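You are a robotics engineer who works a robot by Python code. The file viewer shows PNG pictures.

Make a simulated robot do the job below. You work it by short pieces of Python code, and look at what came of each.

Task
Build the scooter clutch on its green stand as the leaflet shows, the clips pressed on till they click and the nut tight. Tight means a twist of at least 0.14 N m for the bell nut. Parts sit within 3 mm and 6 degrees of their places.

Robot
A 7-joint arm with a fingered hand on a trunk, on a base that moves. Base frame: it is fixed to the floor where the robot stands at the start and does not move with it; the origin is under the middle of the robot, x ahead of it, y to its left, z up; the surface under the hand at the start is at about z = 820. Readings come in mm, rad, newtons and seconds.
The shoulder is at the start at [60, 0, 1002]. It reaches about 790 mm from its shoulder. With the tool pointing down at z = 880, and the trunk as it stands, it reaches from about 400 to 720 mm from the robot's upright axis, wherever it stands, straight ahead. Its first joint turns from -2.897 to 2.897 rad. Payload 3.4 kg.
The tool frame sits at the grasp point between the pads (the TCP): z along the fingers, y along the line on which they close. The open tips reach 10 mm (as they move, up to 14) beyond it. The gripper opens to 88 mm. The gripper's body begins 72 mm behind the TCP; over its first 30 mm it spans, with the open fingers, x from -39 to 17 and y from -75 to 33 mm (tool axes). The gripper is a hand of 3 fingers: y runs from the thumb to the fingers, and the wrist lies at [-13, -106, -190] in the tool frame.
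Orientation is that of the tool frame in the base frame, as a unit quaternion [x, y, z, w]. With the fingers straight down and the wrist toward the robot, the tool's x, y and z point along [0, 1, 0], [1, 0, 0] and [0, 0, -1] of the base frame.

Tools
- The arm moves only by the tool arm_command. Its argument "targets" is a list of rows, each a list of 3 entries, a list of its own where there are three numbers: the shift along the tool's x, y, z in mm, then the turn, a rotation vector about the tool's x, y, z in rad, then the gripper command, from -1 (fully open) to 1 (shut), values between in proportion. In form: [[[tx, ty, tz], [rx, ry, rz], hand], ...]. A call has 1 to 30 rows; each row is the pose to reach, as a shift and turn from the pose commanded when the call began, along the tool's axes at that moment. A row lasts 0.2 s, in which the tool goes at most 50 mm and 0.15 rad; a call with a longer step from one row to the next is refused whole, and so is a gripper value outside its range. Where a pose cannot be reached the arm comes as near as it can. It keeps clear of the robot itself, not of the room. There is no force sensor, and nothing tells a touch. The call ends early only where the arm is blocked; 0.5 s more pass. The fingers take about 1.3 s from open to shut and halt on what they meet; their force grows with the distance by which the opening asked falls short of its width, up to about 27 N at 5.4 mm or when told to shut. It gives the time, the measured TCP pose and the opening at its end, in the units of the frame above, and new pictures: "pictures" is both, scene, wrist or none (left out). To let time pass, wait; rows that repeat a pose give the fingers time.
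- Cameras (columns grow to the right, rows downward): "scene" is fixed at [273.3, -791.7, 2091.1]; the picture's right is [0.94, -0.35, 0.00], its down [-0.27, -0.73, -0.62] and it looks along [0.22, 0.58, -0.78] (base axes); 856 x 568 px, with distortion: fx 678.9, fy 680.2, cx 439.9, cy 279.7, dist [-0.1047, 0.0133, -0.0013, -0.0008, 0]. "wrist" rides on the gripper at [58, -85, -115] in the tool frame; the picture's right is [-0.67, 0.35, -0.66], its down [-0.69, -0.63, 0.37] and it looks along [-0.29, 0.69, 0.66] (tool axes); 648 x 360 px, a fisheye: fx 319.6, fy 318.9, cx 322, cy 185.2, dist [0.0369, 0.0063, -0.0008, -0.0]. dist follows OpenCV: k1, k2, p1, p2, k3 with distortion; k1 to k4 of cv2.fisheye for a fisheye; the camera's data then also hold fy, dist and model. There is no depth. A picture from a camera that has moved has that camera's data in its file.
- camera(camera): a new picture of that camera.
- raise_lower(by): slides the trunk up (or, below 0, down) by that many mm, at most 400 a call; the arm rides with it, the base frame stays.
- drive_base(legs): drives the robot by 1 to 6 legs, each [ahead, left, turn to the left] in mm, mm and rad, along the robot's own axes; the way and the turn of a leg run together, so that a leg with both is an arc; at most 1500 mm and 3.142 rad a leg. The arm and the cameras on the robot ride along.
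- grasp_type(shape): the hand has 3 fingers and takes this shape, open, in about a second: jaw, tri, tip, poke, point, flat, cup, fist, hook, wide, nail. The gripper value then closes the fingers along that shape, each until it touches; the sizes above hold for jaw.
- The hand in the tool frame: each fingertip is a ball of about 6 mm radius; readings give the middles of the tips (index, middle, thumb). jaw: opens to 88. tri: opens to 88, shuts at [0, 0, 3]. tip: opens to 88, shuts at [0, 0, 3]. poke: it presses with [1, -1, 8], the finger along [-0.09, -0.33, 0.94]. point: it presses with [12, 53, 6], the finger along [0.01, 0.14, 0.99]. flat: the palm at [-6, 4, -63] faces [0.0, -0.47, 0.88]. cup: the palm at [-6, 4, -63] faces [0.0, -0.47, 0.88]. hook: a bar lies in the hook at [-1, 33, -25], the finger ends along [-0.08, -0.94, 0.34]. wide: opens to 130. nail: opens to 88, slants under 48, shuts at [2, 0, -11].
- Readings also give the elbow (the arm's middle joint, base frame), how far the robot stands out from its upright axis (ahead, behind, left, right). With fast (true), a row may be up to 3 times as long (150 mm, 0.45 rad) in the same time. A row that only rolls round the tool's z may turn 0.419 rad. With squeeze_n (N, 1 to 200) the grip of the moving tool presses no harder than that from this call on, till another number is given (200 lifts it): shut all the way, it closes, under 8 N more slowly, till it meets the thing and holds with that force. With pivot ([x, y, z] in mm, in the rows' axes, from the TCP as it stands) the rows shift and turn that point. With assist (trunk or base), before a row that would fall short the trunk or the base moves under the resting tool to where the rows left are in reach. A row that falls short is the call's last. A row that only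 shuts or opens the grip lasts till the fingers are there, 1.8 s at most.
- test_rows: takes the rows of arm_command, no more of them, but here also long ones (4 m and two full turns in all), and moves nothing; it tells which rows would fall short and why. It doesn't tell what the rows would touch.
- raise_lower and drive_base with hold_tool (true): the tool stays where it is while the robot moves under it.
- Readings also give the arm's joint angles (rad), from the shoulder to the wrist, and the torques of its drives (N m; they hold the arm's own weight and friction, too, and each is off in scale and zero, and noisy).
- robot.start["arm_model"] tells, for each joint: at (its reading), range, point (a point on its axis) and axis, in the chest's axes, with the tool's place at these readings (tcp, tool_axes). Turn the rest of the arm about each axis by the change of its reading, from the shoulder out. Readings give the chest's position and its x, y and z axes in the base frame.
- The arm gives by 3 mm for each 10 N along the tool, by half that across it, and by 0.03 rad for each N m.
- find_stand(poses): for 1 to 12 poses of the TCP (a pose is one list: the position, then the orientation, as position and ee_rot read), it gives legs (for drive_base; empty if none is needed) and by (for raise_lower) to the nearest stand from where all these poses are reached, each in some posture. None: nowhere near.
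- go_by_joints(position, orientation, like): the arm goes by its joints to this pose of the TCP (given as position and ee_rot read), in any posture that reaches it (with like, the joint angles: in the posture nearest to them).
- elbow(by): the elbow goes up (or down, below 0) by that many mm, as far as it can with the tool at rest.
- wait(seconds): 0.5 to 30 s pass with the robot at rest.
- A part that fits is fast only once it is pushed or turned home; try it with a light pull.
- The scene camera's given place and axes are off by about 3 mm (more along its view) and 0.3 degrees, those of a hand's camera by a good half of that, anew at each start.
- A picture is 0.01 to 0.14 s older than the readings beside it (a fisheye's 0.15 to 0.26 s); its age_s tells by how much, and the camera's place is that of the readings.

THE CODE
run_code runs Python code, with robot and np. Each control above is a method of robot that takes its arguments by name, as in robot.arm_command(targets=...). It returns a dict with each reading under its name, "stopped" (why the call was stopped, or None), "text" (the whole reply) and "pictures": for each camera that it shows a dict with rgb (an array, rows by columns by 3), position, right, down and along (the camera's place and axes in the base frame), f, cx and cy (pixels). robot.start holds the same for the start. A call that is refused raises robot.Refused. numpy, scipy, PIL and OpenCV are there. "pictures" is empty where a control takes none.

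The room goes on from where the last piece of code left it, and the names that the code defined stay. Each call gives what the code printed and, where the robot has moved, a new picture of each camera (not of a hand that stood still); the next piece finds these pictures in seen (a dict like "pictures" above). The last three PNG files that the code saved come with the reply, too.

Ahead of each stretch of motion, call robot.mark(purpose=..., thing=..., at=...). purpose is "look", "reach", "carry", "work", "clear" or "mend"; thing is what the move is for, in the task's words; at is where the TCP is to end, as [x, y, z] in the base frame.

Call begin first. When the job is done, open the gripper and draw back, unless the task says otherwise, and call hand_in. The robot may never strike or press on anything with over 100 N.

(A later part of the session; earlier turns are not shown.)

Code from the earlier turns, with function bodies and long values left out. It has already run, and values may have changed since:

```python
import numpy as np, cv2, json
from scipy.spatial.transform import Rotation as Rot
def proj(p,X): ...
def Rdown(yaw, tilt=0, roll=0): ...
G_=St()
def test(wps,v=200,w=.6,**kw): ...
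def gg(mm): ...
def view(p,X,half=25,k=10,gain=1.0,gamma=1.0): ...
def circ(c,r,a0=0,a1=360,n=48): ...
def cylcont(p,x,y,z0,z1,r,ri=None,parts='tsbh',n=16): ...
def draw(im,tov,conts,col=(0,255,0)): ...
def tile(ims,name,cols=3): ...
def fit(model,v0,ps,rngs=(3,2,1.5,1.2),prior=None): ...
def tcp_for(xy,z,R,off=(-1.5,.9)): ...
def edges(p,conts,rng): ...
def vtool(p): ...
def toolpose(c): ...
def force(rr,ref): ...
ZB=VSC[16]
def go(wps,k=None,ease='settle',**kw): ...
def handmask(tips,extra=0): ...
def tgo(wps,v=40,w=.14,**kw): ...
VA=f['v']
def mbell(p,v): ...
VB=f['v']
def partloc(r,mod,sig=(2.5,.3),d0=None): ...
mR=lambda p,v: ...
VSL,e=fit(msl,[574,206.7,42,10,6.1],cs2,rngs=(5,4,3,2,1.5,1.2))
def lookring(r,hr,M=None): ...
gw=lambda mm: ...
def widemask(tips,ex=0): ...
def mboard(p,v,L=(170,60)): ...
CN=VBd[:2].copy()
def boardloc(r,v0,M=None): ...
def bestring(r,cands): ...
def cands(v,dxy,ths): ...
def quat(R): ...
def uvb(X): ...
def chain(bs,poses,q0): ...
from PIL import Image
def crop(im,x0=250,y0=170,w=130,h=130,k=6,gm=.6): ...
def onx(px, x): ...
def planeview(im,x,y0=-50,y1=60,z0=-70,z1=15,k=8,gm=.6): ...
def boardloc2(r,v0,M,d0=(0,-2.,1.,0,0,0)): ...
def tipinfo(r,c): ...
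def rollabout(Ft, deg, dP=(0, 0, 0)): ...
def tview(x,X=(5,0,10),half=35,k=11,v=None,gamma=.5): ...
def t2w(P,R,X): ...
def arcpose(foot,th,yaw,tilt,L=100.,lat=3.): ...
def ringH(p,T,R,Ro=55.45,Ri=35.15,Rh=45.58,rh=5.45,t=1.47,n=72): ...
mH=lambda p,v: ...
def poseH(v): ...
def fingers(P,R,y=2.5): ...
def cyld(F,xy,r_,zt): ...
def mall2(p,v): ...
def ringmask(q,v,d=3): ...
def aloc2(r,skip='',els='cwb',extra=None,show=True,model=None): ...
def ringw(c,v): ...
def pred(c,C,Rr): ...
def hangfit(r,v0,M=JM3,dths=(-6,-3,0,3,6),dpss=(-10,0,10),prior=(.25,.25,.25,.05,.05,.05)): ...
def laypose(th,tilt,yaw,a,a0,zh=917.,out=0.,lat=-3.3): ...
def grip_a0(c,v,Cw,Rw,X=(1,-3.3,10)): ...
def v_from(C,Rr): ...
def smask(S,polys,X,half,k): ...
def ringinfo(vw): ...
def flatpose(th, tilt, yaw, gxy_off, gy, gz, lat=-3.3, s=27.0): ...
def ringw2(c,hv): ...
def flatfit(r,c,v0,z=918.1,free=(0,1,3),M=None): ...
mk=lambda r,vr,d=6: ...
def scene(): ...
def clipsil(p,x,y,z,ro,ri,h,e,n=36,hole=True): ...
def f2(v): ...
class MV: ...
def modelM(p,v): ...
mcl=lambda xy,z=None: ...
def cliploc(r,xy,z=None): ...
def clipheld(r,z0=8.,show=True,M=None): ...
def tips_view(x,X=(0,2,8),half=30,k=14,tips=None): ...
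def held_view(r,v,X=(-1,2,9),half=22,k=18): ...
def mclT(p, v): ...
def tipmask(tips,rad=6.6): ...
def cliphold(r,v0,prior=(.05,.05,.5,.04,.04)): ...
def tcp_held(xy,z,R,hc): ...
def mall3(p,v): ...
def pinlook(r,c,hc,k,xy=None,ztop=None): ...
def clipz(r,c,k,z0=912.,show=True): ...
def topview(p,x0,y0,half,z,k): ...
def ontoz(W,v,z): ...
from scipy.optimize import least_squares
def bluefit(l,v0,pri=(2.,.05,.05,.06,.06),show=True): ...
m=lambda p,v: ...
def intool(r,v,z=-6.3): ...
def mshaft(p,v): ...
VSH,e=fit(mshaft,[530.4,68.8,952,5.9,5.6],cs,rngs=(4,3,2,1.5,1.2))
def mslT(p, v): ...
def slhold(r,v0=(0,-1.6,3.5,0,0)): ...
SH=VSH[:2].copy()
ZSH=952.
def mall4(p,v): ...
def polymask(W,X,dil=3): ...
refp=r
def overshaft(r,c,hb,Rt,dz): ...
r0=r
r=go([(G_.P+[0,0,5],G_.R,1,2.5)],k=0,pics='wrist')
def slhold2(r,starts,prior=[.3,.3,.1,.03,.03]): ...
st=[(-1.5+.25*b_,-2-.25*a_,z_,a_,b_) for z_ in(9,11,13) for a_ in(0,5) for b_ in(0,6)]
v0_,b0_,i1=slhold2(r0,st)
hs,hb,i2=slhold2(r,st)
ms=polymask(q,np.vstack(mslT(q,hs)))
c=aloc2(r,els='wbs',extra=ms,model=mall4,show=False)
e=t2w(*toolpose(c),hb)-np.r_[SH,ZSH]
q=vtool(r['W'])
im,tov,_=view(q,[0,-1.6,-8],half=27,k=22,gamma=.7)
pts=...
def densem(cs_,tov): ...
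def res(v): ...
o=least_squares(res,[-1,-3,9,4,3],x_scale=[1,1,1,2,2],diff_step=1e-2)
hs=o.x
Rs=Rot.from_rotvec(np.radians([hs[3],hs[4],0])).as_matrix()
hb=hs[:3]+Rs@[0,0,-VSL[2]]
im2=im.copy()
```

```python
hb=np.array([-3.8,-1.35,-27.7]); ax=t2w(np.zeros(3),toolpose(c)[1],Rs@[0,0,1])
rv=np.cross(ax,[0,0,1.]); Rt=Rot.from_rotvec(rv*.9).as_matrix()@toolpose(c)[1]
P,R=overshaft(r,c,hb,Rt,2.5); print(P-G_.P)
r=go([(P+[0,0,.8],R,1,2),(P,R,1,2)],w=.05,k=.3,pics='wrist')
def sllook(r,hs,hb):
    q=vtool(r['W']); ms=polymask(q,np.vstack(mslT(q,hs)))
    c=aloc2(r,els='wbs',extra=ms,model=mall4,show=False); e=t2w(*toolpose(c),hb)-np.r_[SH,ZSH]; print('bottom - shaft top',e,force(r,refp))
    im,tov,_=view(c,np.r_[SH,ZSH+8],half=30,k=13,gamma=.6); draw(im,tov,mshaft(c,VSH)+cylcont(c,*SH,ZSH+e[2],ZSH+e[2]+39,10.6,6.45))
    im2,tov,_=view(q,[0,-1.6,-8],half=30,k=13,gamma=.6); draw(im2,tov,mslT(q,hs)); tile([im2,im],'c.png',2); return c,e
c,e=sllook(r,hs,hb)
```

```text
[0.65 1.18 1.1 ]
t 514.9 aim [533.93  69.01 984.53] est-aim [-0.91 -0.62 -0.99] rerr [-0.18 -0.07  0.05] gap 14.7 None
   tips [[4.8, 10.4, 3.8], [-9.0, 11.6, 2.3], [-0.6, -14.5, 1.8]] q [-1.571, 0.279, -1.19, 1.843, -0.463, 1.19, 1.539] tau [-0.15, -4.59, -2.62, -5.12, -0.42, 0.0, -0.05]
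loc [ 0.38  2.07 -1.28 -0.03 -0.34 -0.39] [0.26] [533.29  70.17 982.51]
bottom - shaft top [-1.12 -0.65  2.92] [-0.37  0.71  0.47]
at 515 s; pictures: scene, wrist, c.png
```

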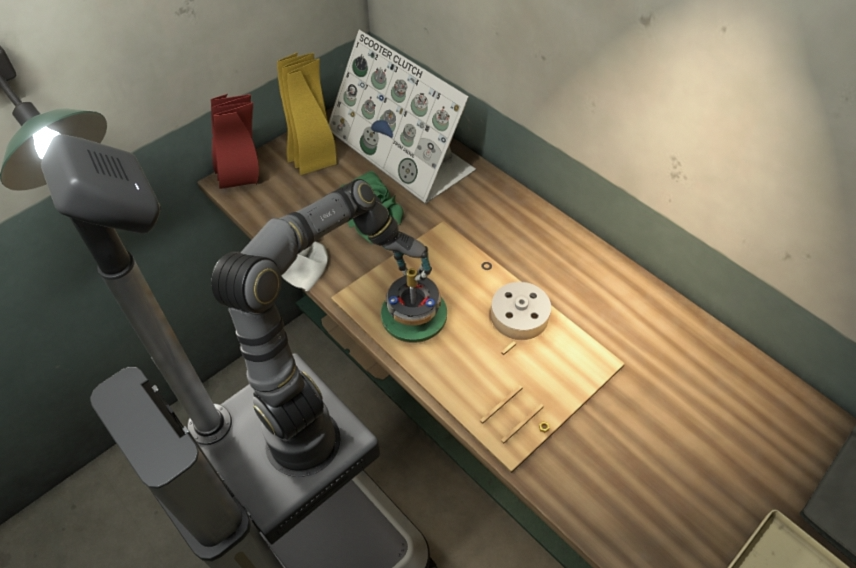

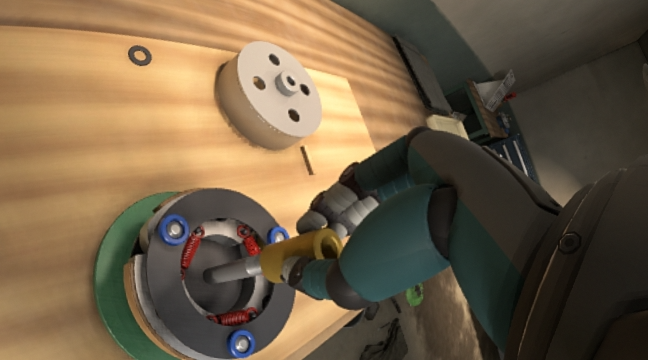

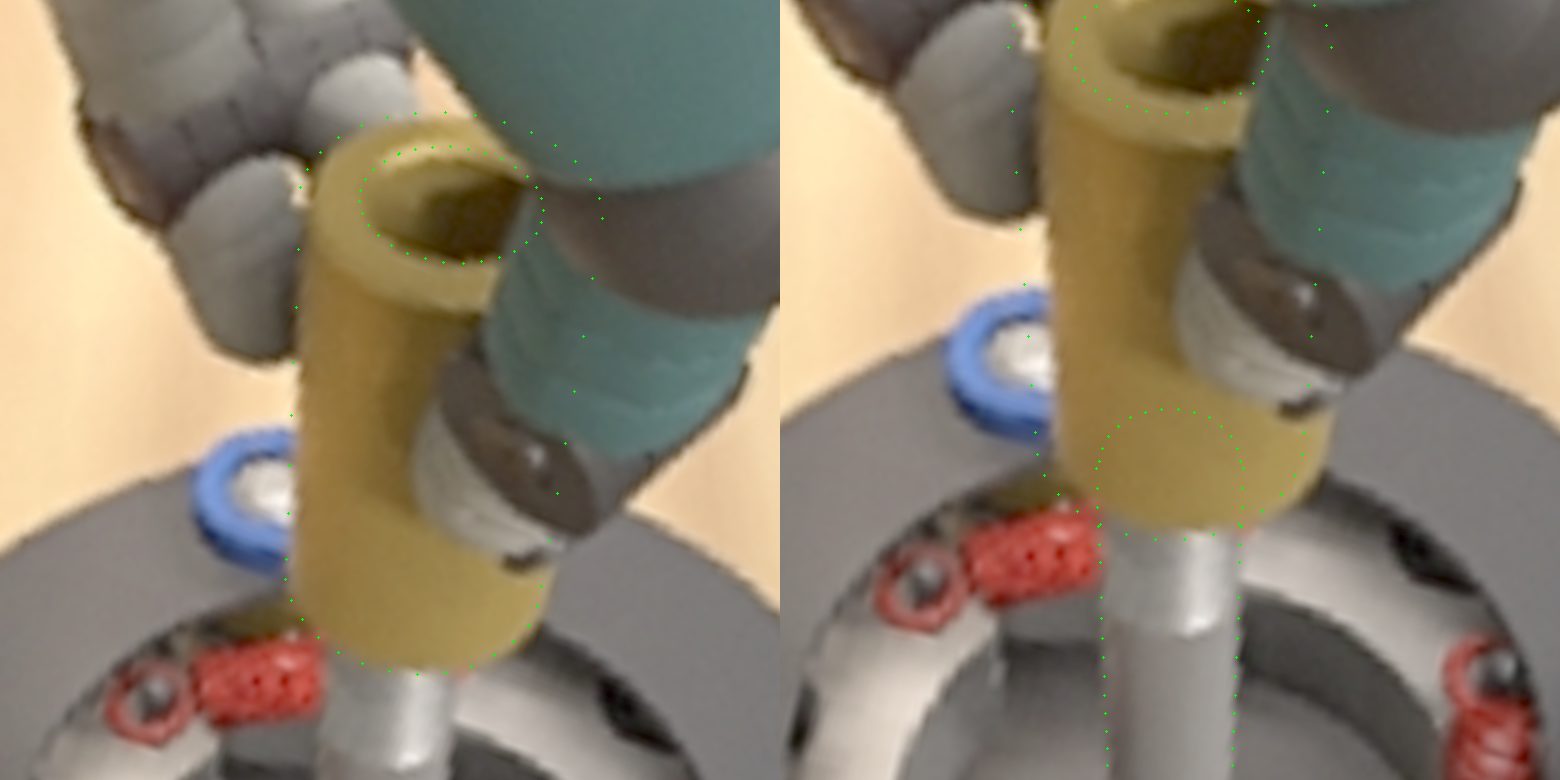

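```python
hs=hs+[-.3,-.4,-.3,0,0]; hb=hb+[-.3,-.4,0]
P=G_.P+[1.3,1.0,0]
r=go([(P+[0,0,-.5],G_.R,1,1.5),(P+[0,0,-3.8],G_.R,1,1.5)],k=0,pics='wrist')
c,e=sllook(r,hs,hb)
```

```text
t 516.5 aim [534.96  69.82 980.43] est-aim [ 1.16 -1.14  0.76] rerr [-0.13 -0.05  0.03] gap 15.1 None
   tips [[4.8, 10.4, 3.8], [-9.0, 11.6, 2.3], [-1.3, -14.9, 2.1]] q [-1.55, 0.295, -1.18, 1.836, -0.449, 1.178, 1.529] tau [-0.41, -4.18, -1.67, -3.26, 0.18, -0.08, -0.06]
loc [ 0.04  2.65 -1.27 -0.2  -0.22 -0.4 ] [0.27] [535.81  70.71 980.43]
bottom - shaft top [ 0.91 -0.34  0.88] [-0.26  0.35  6.22]
at 517 s; pictures: scene, wrist, c.png
```

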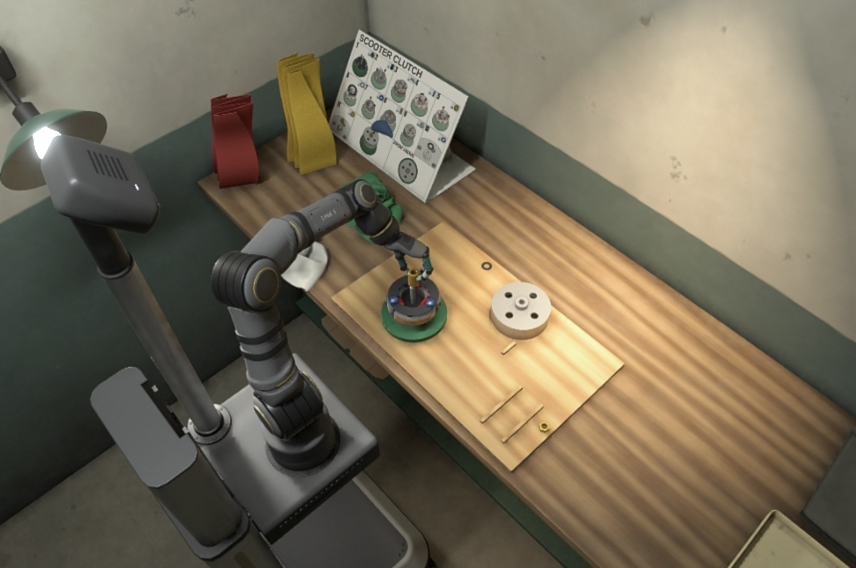

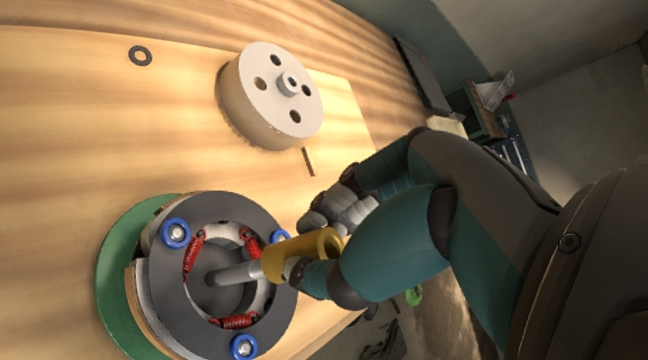

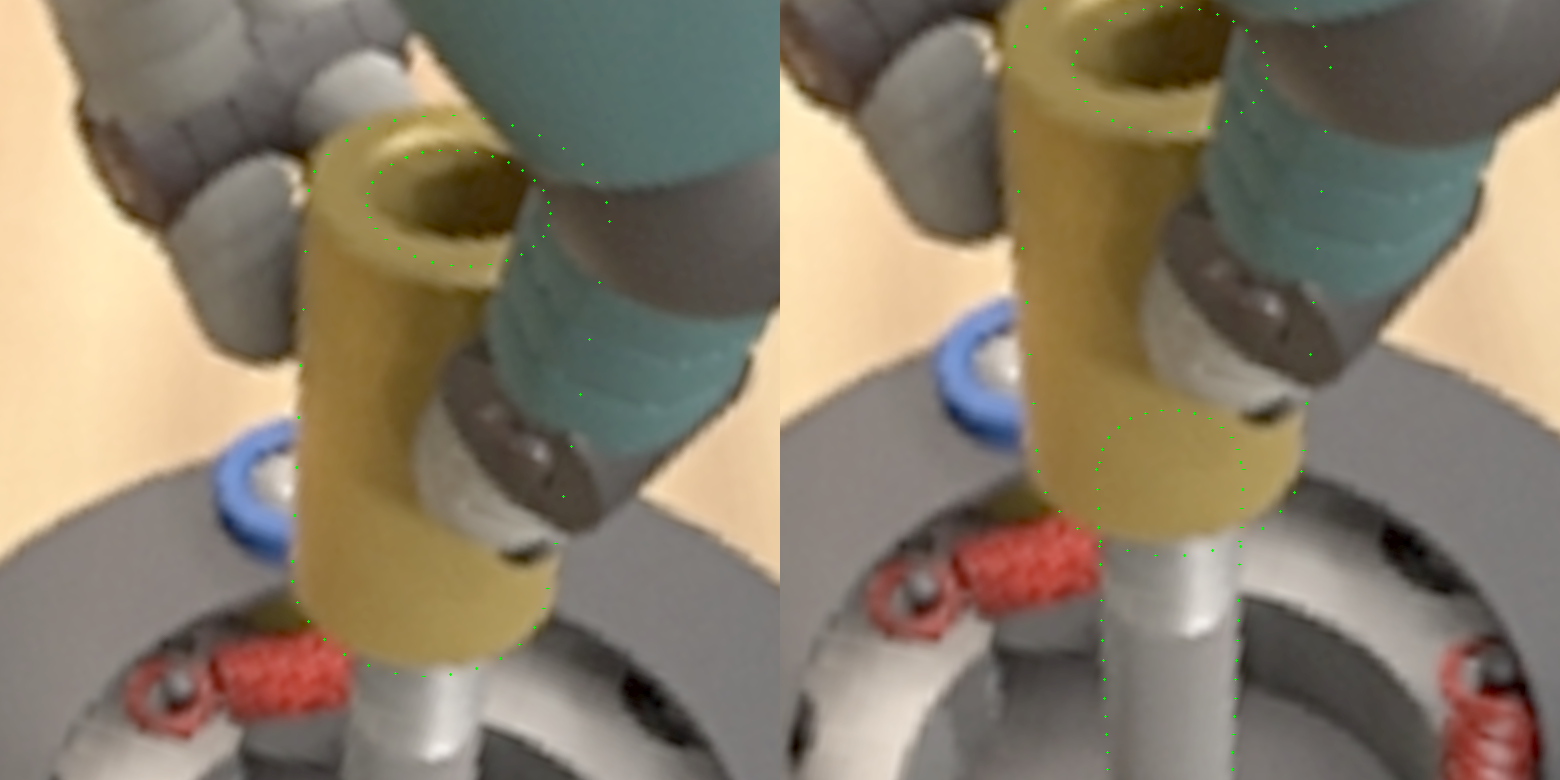

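```python
P=G_.P+[-.7,1.5,0]
r=go([(G_.P+[0,0,2.2],G_.R,1,2.5),(P+[0,.3,2.2],G_.R,1,1),(P+[0,0,-1],G_.R,1,1)],k=0,pics='wrist')
hb=hb+[.4,-.3,-.6]; c,e=sllook(r,hs,hb)
```

```text
t 518.4 aim [534.26  71.32 979.43] est-aim [ 0.56 -0.74  0.16] rerr [-0.13 -0.05  0.03] gap 14.9 None
   tips [[4.8, 10.4, 3.8], [-9.6, 12.0, 3.0], [-1.3, -14.9, 2.1]] q [-1.548, 0.302, -1.175, 1.84, -0.443, 1.175, 1.532] tau [-0.37, -5.18, -3.12, -4.83, -0.45, -0.05, -0.01]
loc [ 0.57  2.97 -2.53 -0.24 -0.19 -0.41] [0.27] [534.98  72.86 977.64]
bottom - shaft top [ 0.21  1.25 -2.47] [-0.88  0.81  0.81]
at 518 s; pictures: scene, wrist, c.png
```

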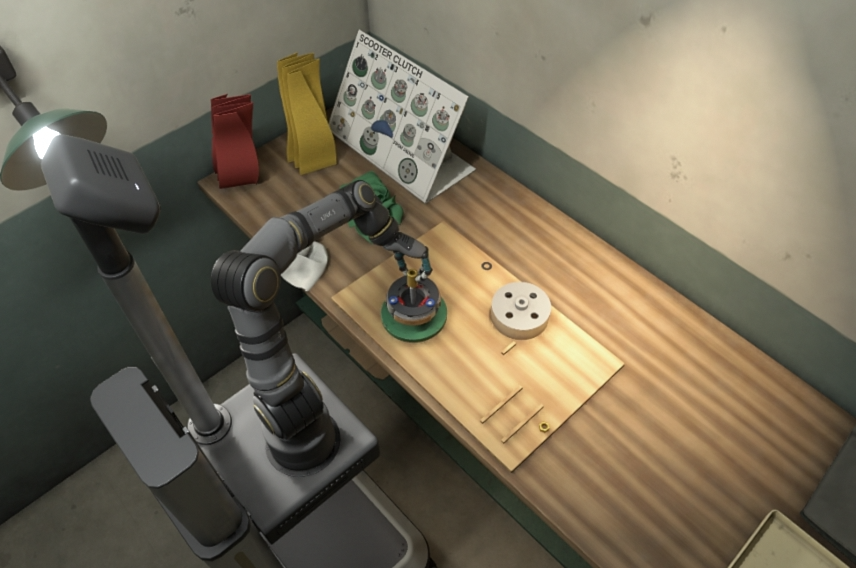

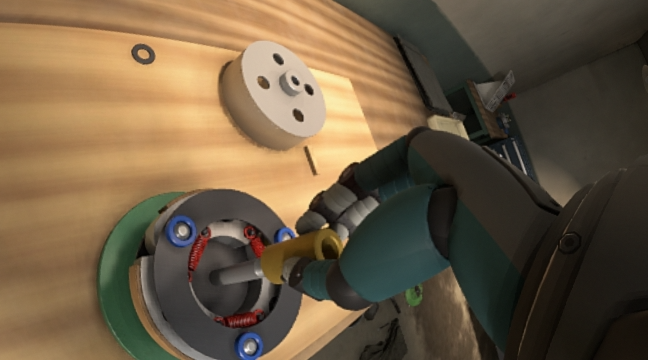

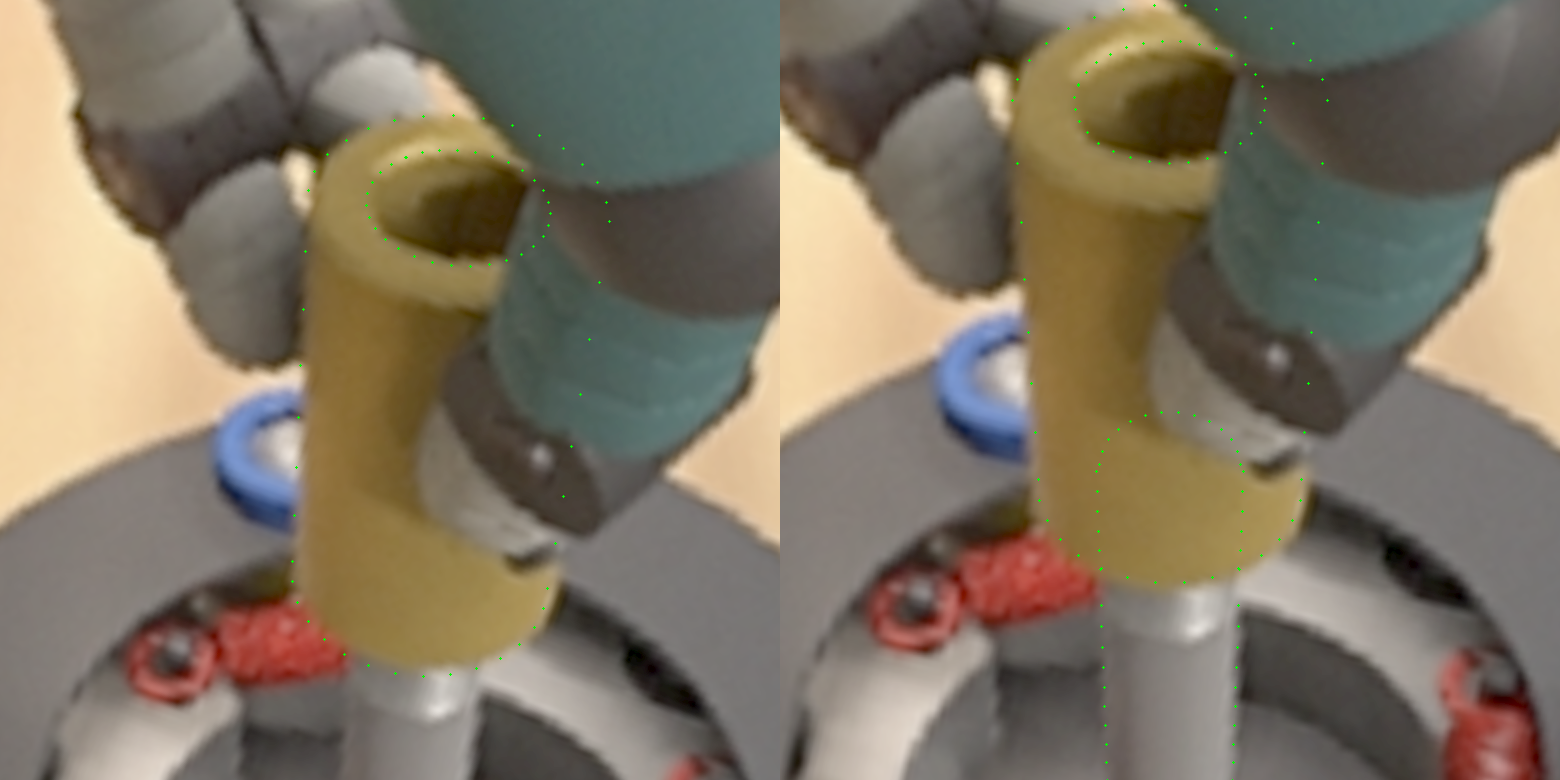

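```python
robot.mark(purpose='carry',thing='brass sleeve',at=(G_.P+[0,0,-65]).round(1).tolist())
r=go([(G_.P+[0,0,-16],G_.R,1,4)],k=0,pics='wrist'); f=force(r,refp)
c,e=sllook(r,hs,hb)
if f[2]<3.5:
    dz=882.7+3-(ZSH+e[2]); print(dz)
    r=go([(G_.P+np.r_[-e[0]*.5,-(e[1]-1.)*.5,dz],G_.R,1,8)],k=0,pics='wrist')
    q=vtool(r['W']); ms=polymask(q,np.vstack(mslT(q,hs))); c=aloc2(r,els='wb',extra=ms,model=mall4); print(t2w(*toolpose(c),hb),force(r,refp))
```

```text
t 520.0 aim [534.26  71.32 963.43] est-aim [-0.29 -0.69 -0.54] rerr [-0.13 -0.05  0.03] gap 13.5 None
   tips [[4.8, 10.4, 3.8], [-10.3, 11.3, 3.2], [0.9, -15.0, 2.1]] q [-1.529, 0.328, -1.159, 1.871, -0.428, 1.129, 1.548] tau [0.07, -5.1, -3.2, -4.77, -0.43, -0.07, -0.04]
loc [ 0.92  2.24 -0.73 -0.2  -0.26 -0.45] [0.28] [534.53  72.23 962.7 ]
bottom - shaft top [ -0.23   0.67 -17.41] [-1.27  1.04  1.4 ]
-48.891752028204905
t 521.8 aim [534.37  71.48 914.54] est-aim [-0.3  -1.14 -0.89] rerr [-0.23 -0.1   0.04] gap 14.2 None
   tips [[5.6, 9.1, 3.0], [-10.3, 11.3, 3.2], [0.5, -15.0, 1.8]] q [-1.461, 0.429, -1.091, 1.946, -0.37, 0.988, 1.588] tau [0.43, -5.89, -4.2, -3.11, -0.39, 0.23, -0.06]
loc [ 0.58  2.51 -0.38 -0.1  -0.29 -0.42] [0.34] [534.41  72.41 913.64]
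[529.67  70.05 885.52] [-1.42  3.04  3.12]
at 522 s; pictures: scene, wrist, c.png, a.png
```

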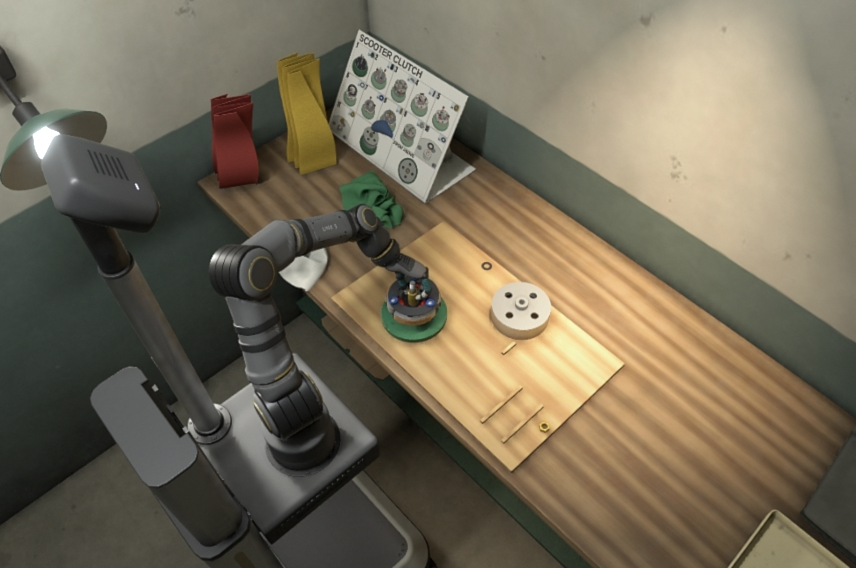

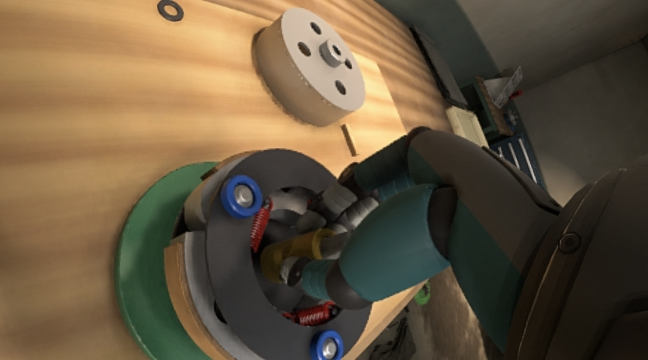

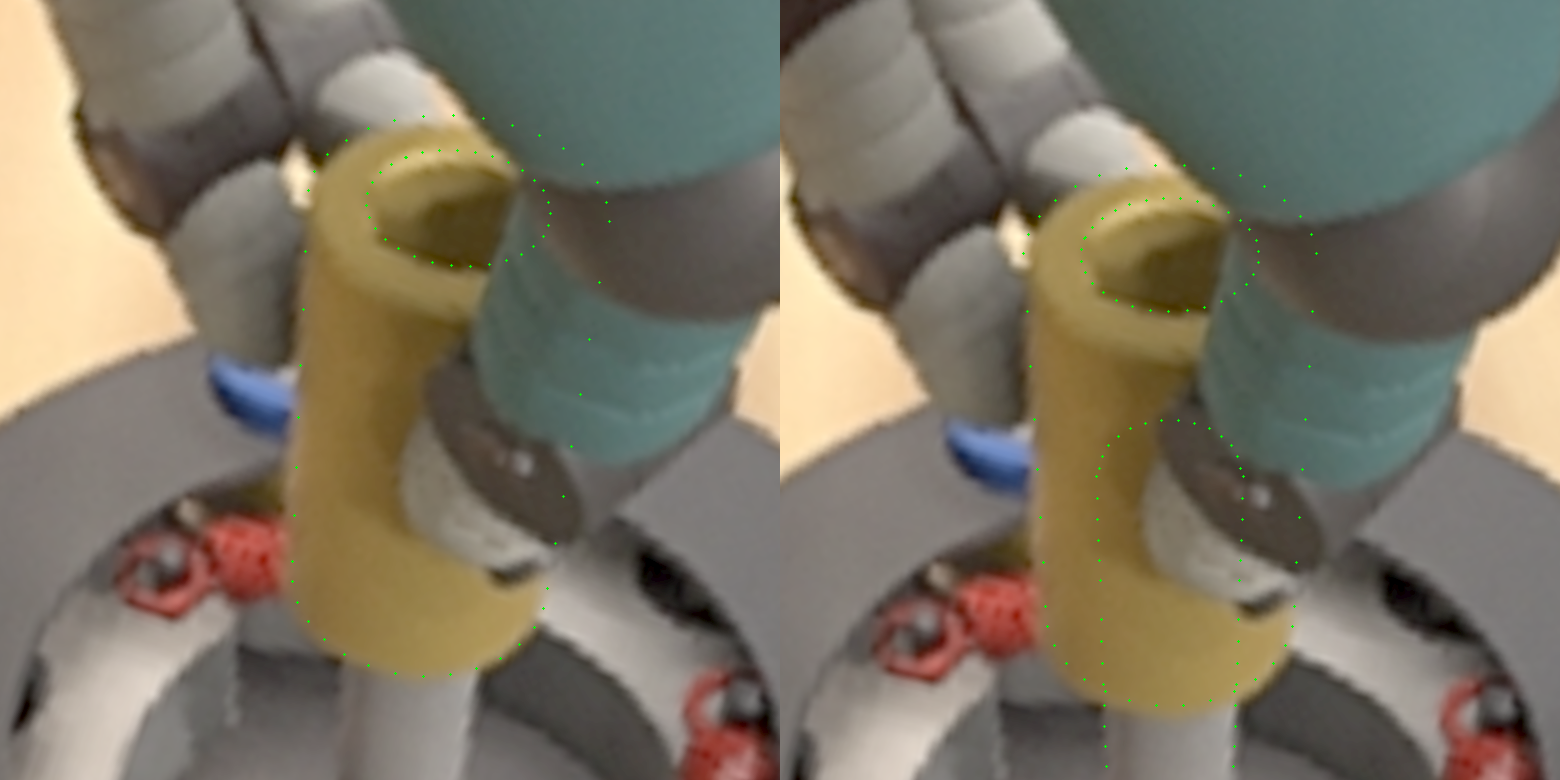

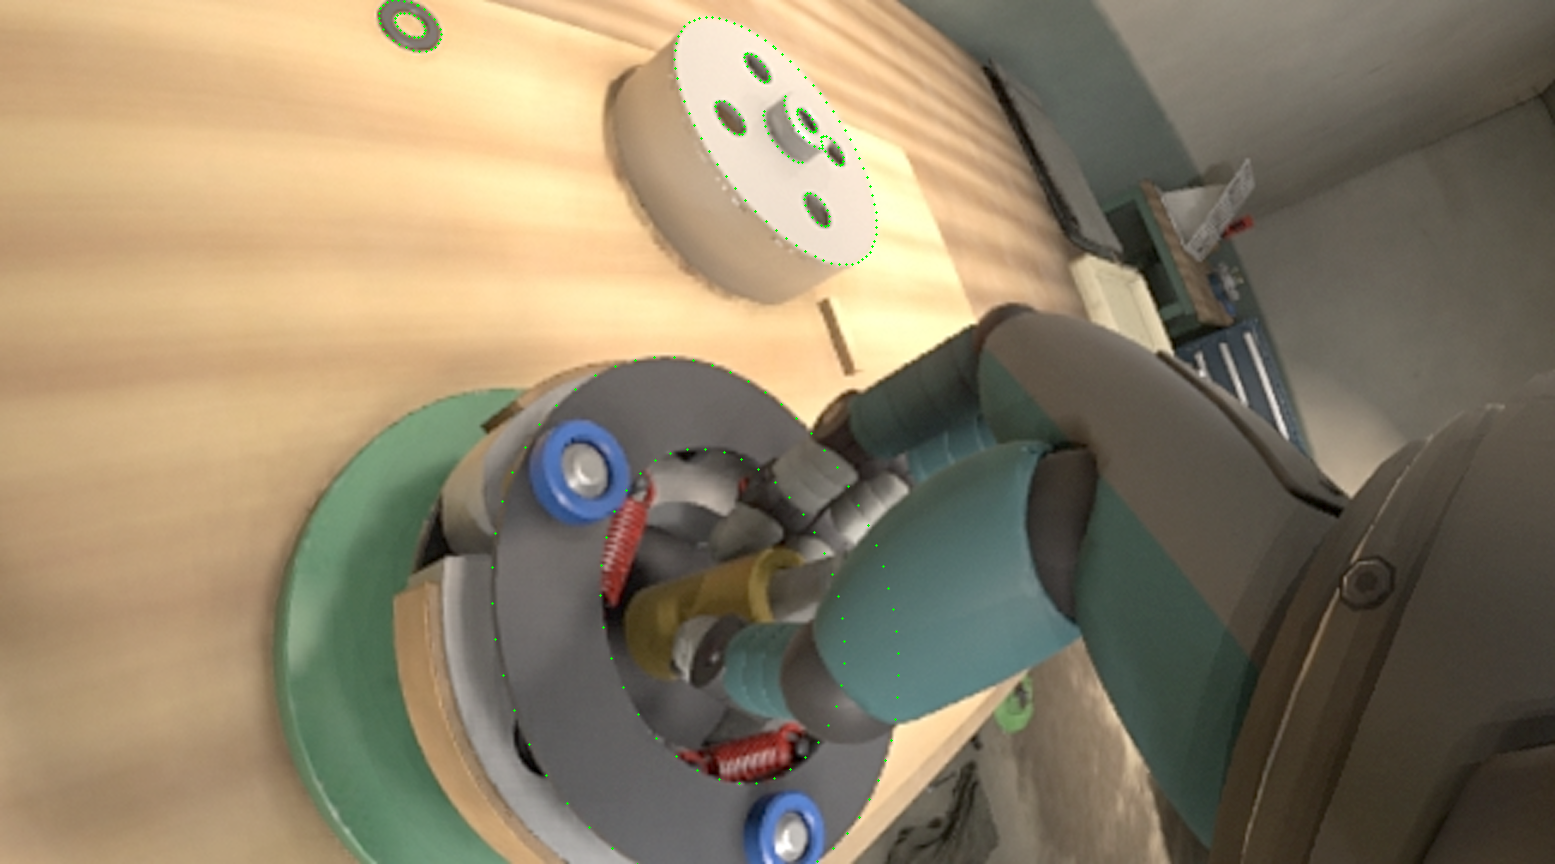

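```python
robot.mark(purpose='clear',thing='brass sleeve',at=(G_.P+[0,0,58]).round(1).tolist())
r=go([(G_.P+[0,0,2.5],G_.R,1,2.5),(G_.P+[0,0,3.5],G_.R,gg(23),.5),(G_.P+[0,0,5],G_.R,gg(23),.8),(G_.P+[0,0,22],G_.R,gg(28),8),(G_.P+[0,0,58],G_.R,gg(44),18)],k=.4,pics='wrist',squeeze_n=200)
c=aloc2(r,els='wbs',model=mall4)
m=lambda p,v: cylcont(p,v[0],v[1],v[2]-39.08,v[2],10.6,6.45,parts='sbf')
v,e=fit(m,[*SH,921.8],[c],prior=[2,2,.01]); print('sleeve',v,e)
im,tov,_=view(c,np.r_[SH,905],half=60,k=8,gamma=.6); im0=im.copy(); draw(im,tov,m(c,v)); tile([im0,im],'c.png',2)
```

```text
t 525.0 aim [534.37  71.48 972.54] est-aim [ 0.04 -1.21 -0.78] rerr [ 0.03 -0.09  0.03] gap 43.1 None
   tips [[5.0, 28.2, 3.3], [-10.0, 28.5, 2.8], [-0.6, -28.3, 2.7]] q [-1.532, 0.305, -1.155, 1.855, -0.445, 1.155, 1.546] tau [-0.77, -5.86, -3.27, -4.83, -0.44, 0.01, -0.04]
loc [ 0.54  2.69 -3.4  -0.19 -0.23 -0.44] [0.3] [534.55  72.35 968.85]
sleeve [529.4   69.24 919.75] 0.5077336579564876
at 525 s; pictures: scene, wrist, a.png, c.png
```

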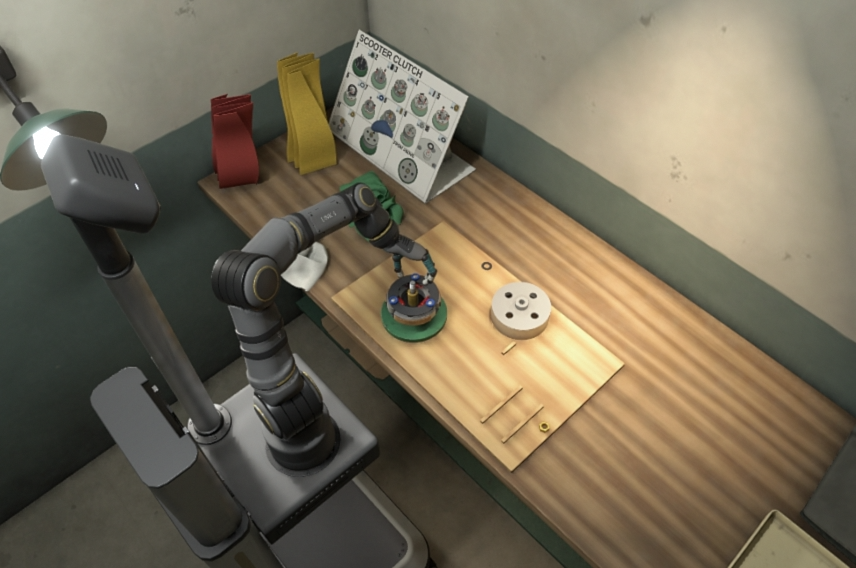

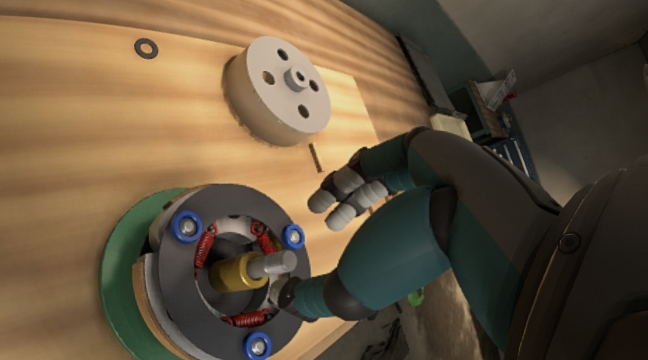

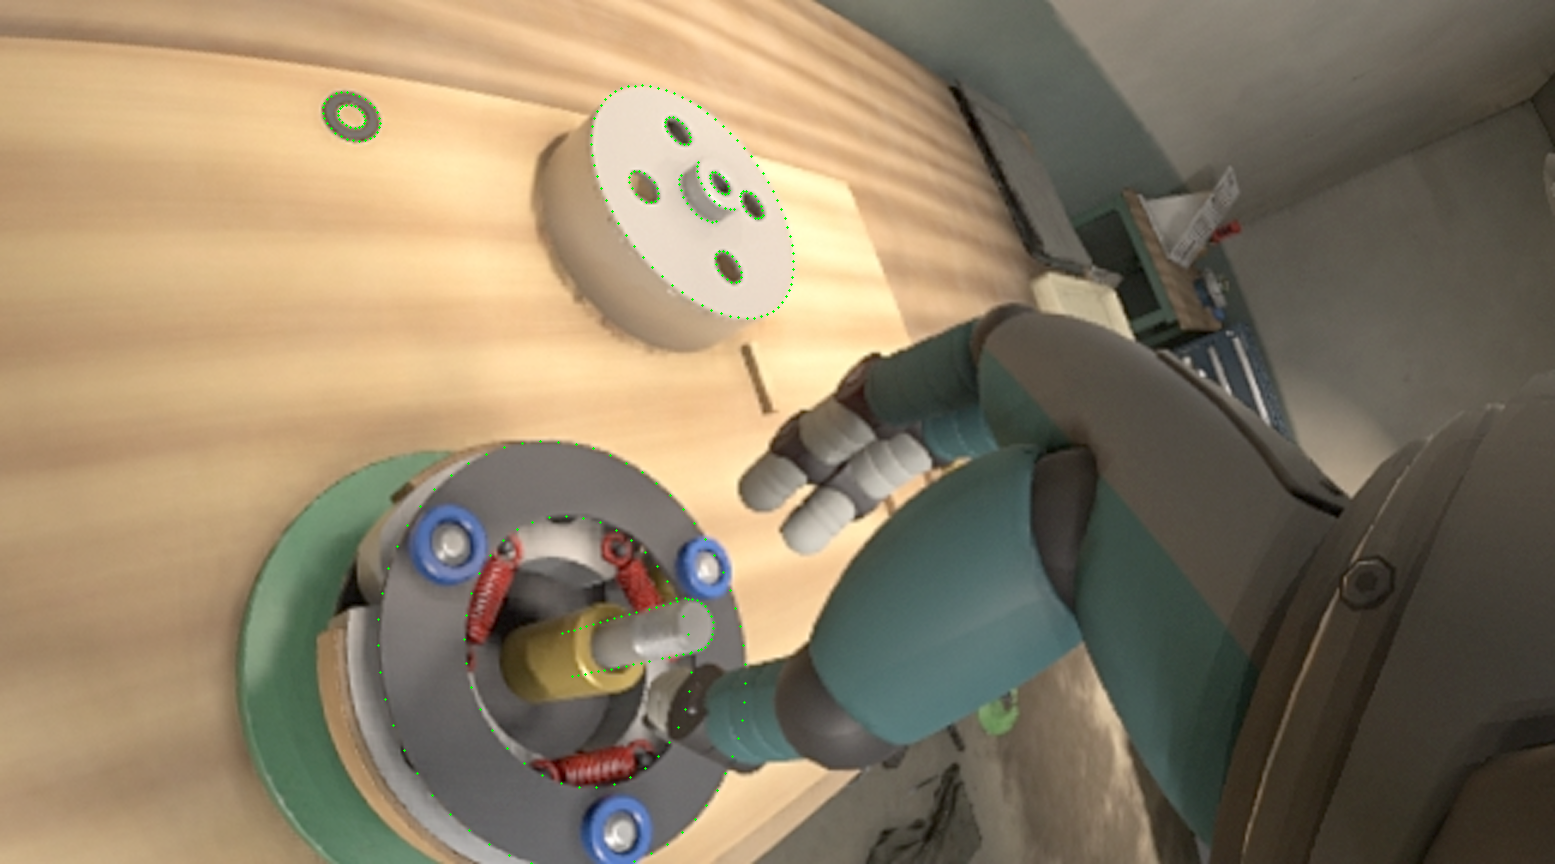

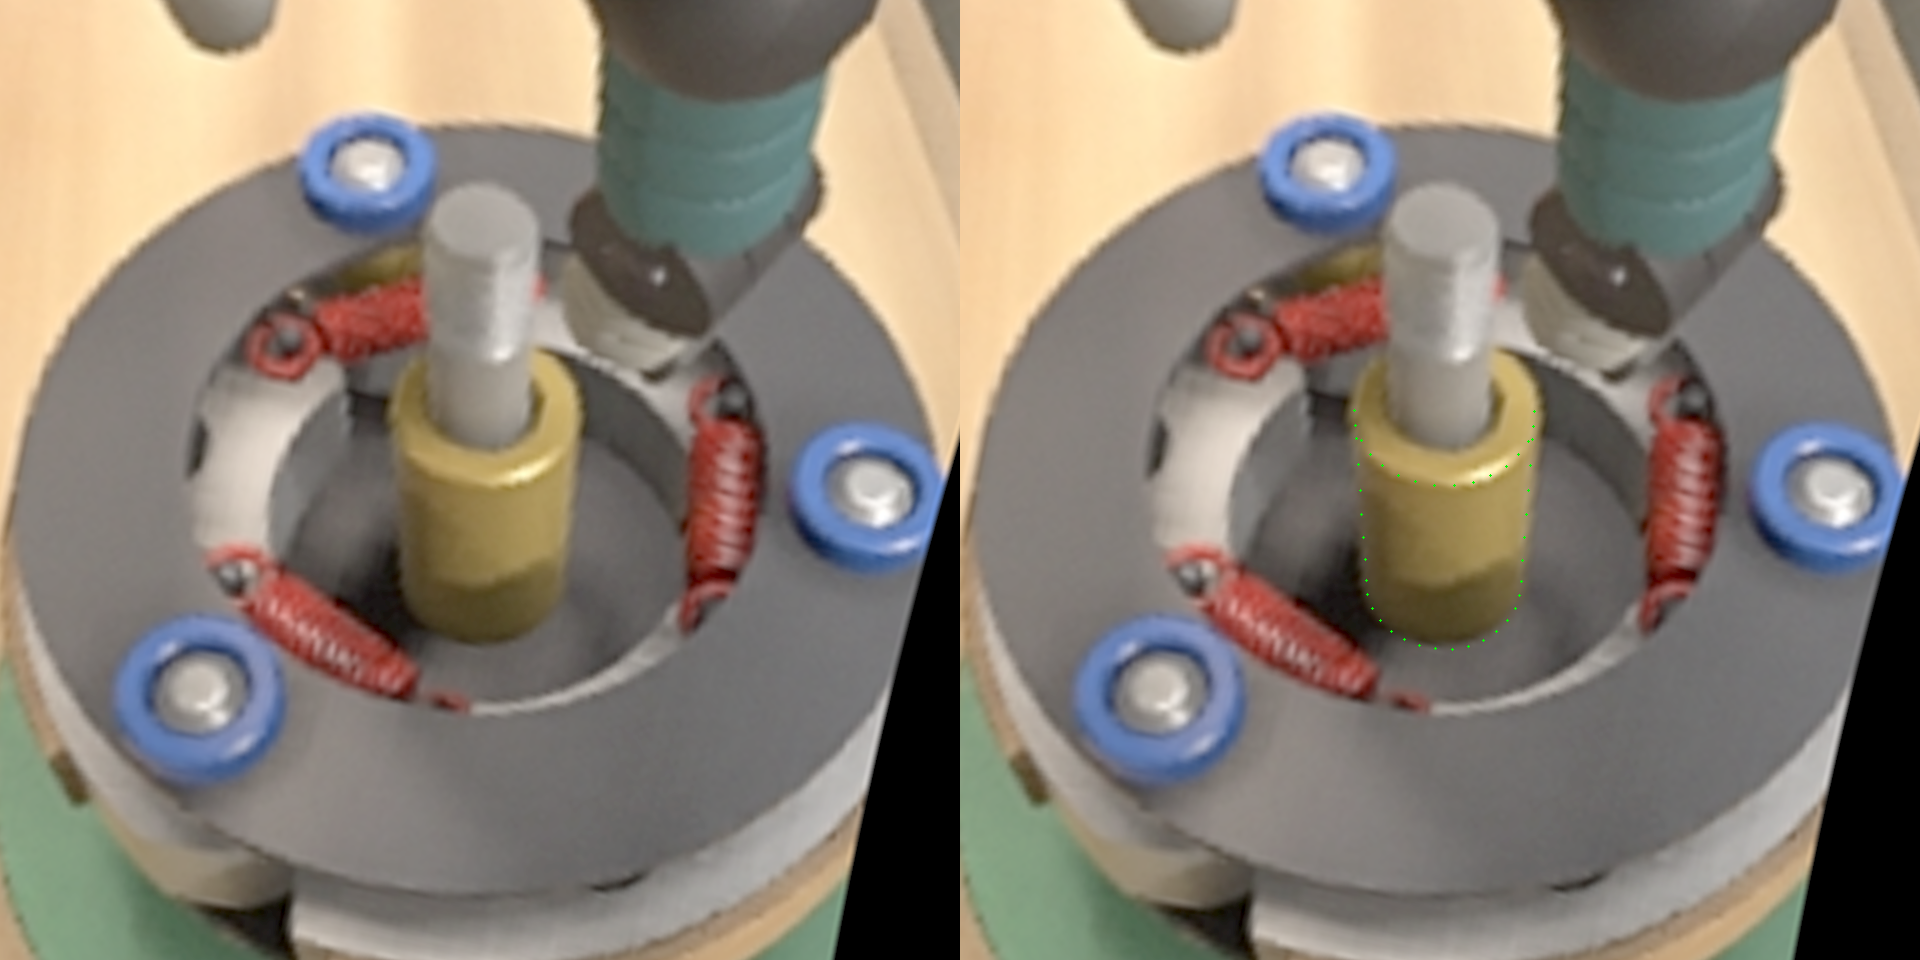

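```python
cS=c; rS=r
print(VA if 'VA' in globals() else None, CN)
print(test([([650,30,960],Rdown(-35),0),([755,-16,905],Rdown(-35),0),([755,-16,882],Rdown(-35),0),([750,-16,960],Rdown(-35),0),([650,30,1012],Rdown(-35),0),([531,70,1012],Rdown(-35),0),([531,70,932],Rdown(-35),0)],v=45,w=.14)[:200])
im2=cv2.resize(c['rgb'],None,fx=2.4,fy=2.4,interpolation=cv2.INTER_CUBIC); im2=((im2/255.)**.7*255).astype(np.uint8)
draw(im2,lambda X:(proj(c,X)+.5)*2.4-.5,[circ((*SH,848),74.39,0,359,90)]+[circ((*SH,ZB),76,0,359,45)]); Image.fromarray(im2).save('a.png')
```

```text
[899.9   -0.54   0.32   0.65   8.5    1.63  34.02 -24.22  34.11 -89.25  -0.24  -0.16   0.5    0.02  -0.07  -0.18] [696.57 319.36]
every row is in reach
fingertips at the last pose, as now bent (base frame): [[557.0, 58.0, 929.0], [548.0, 46.0, 929.0], [507.0, 86.0, 929.0]]
at 525 s; pictures: scene, wrist, a.png
```

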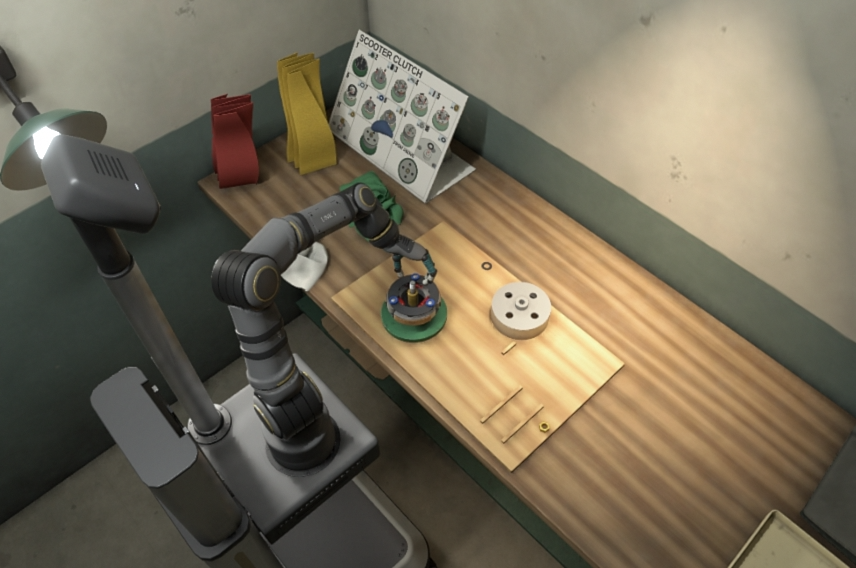

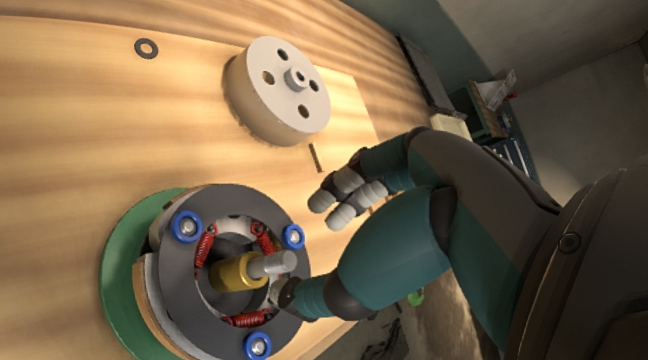

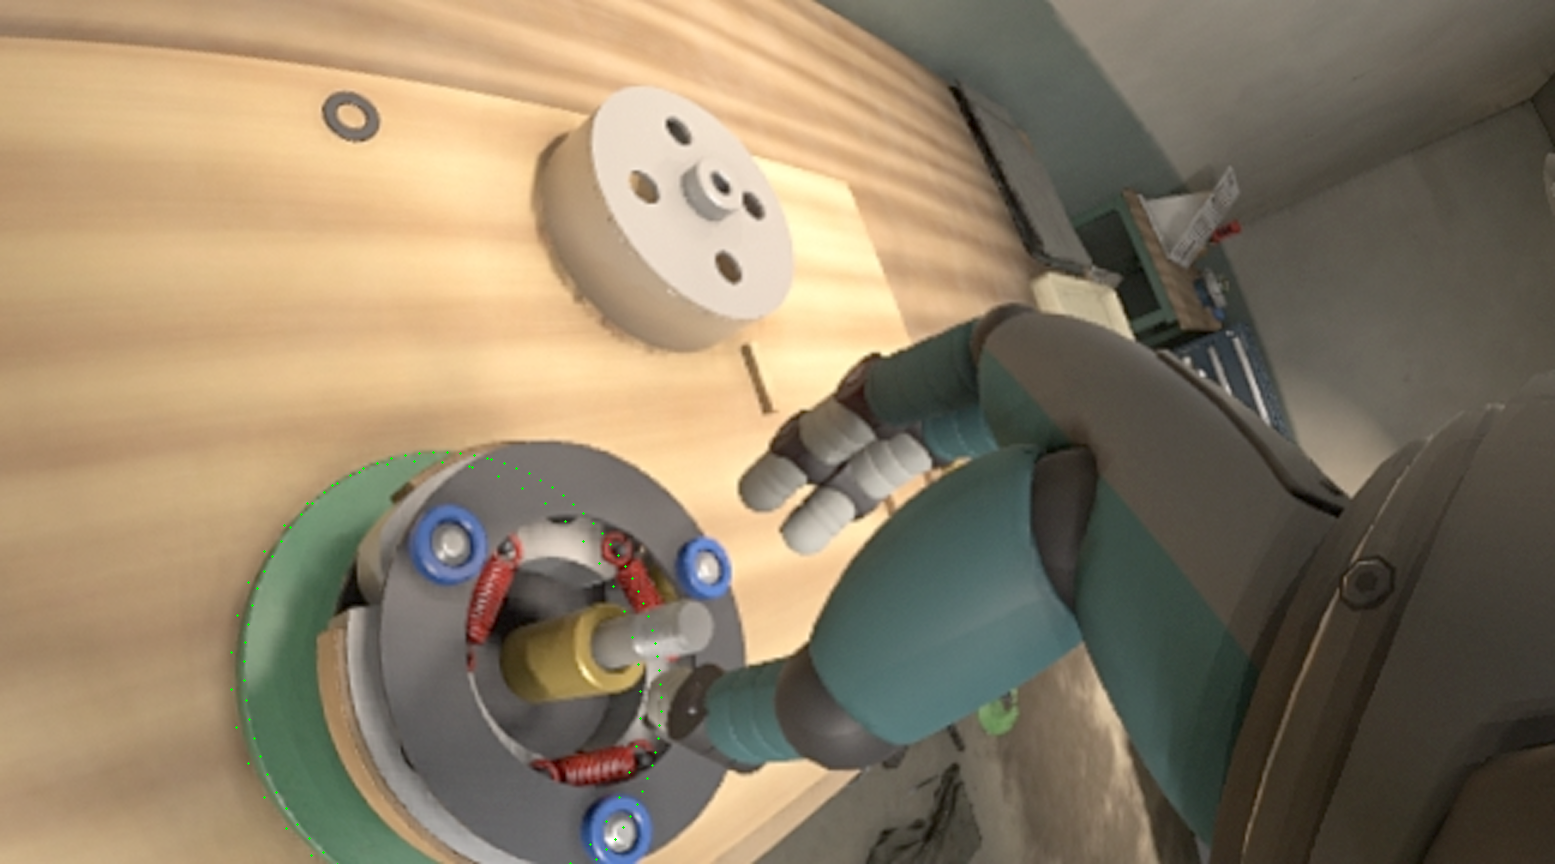

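```python
Rt=Rdown(-35); Pg=tcp_for(VB[:2],882.7,Rt,off=(-1.7,-.3))
robot.mark(purpose='reach',thing='bell',at=Pg.round(1).tolist())
r=tgo([(G_.P+[50,-15,3],Rt,gg(44)),(Pg+[-30,10,40],Rt,gg(44)),(Pg+[0,0,16],Rt,gg(44),18)],v=40)
c=partloc(r,lambda p,v: mbell(p,VB)); Pe,Re=toolpose(c); print('hub top in tool',Re.T@(np.r_[VB[:2],VB[2]+VB[4]]-Pe))
im,tov,_=view(c,[*VB[:2],875],half=80,k=6,gamma=.8); draw(im,tov,mbell(c,VB)); Image.fromarray(im).save('c.png'); refh=r
```

```text
t 527.3 aim [755.58 -16.32 898.7 ] est-aim [ 1.92 -0.68  0.62] rerr [-0.11  0.2   0.03] gap 43.6 None
   tips [[5.0, 28.2, 3.3], [-10.0, 28.5, 2.8], [0.8, -29.1, 2.4]] q [-0.511, 0.796, -0.792, 1.354, 0.002, 0.784, 1.005] tau [-0.21, -12.68, -5.09, -4.2, -0.17, -0.29, 0.04]
loc [-1.6  -0.45  0.52 -0.02  0.03  0.01] [0.23] [755.85 -17.48 899.86]
hub top in tool [-0.86 -1.16 14.24]
at 527 s; pictures: scene, wrist, c.png
```

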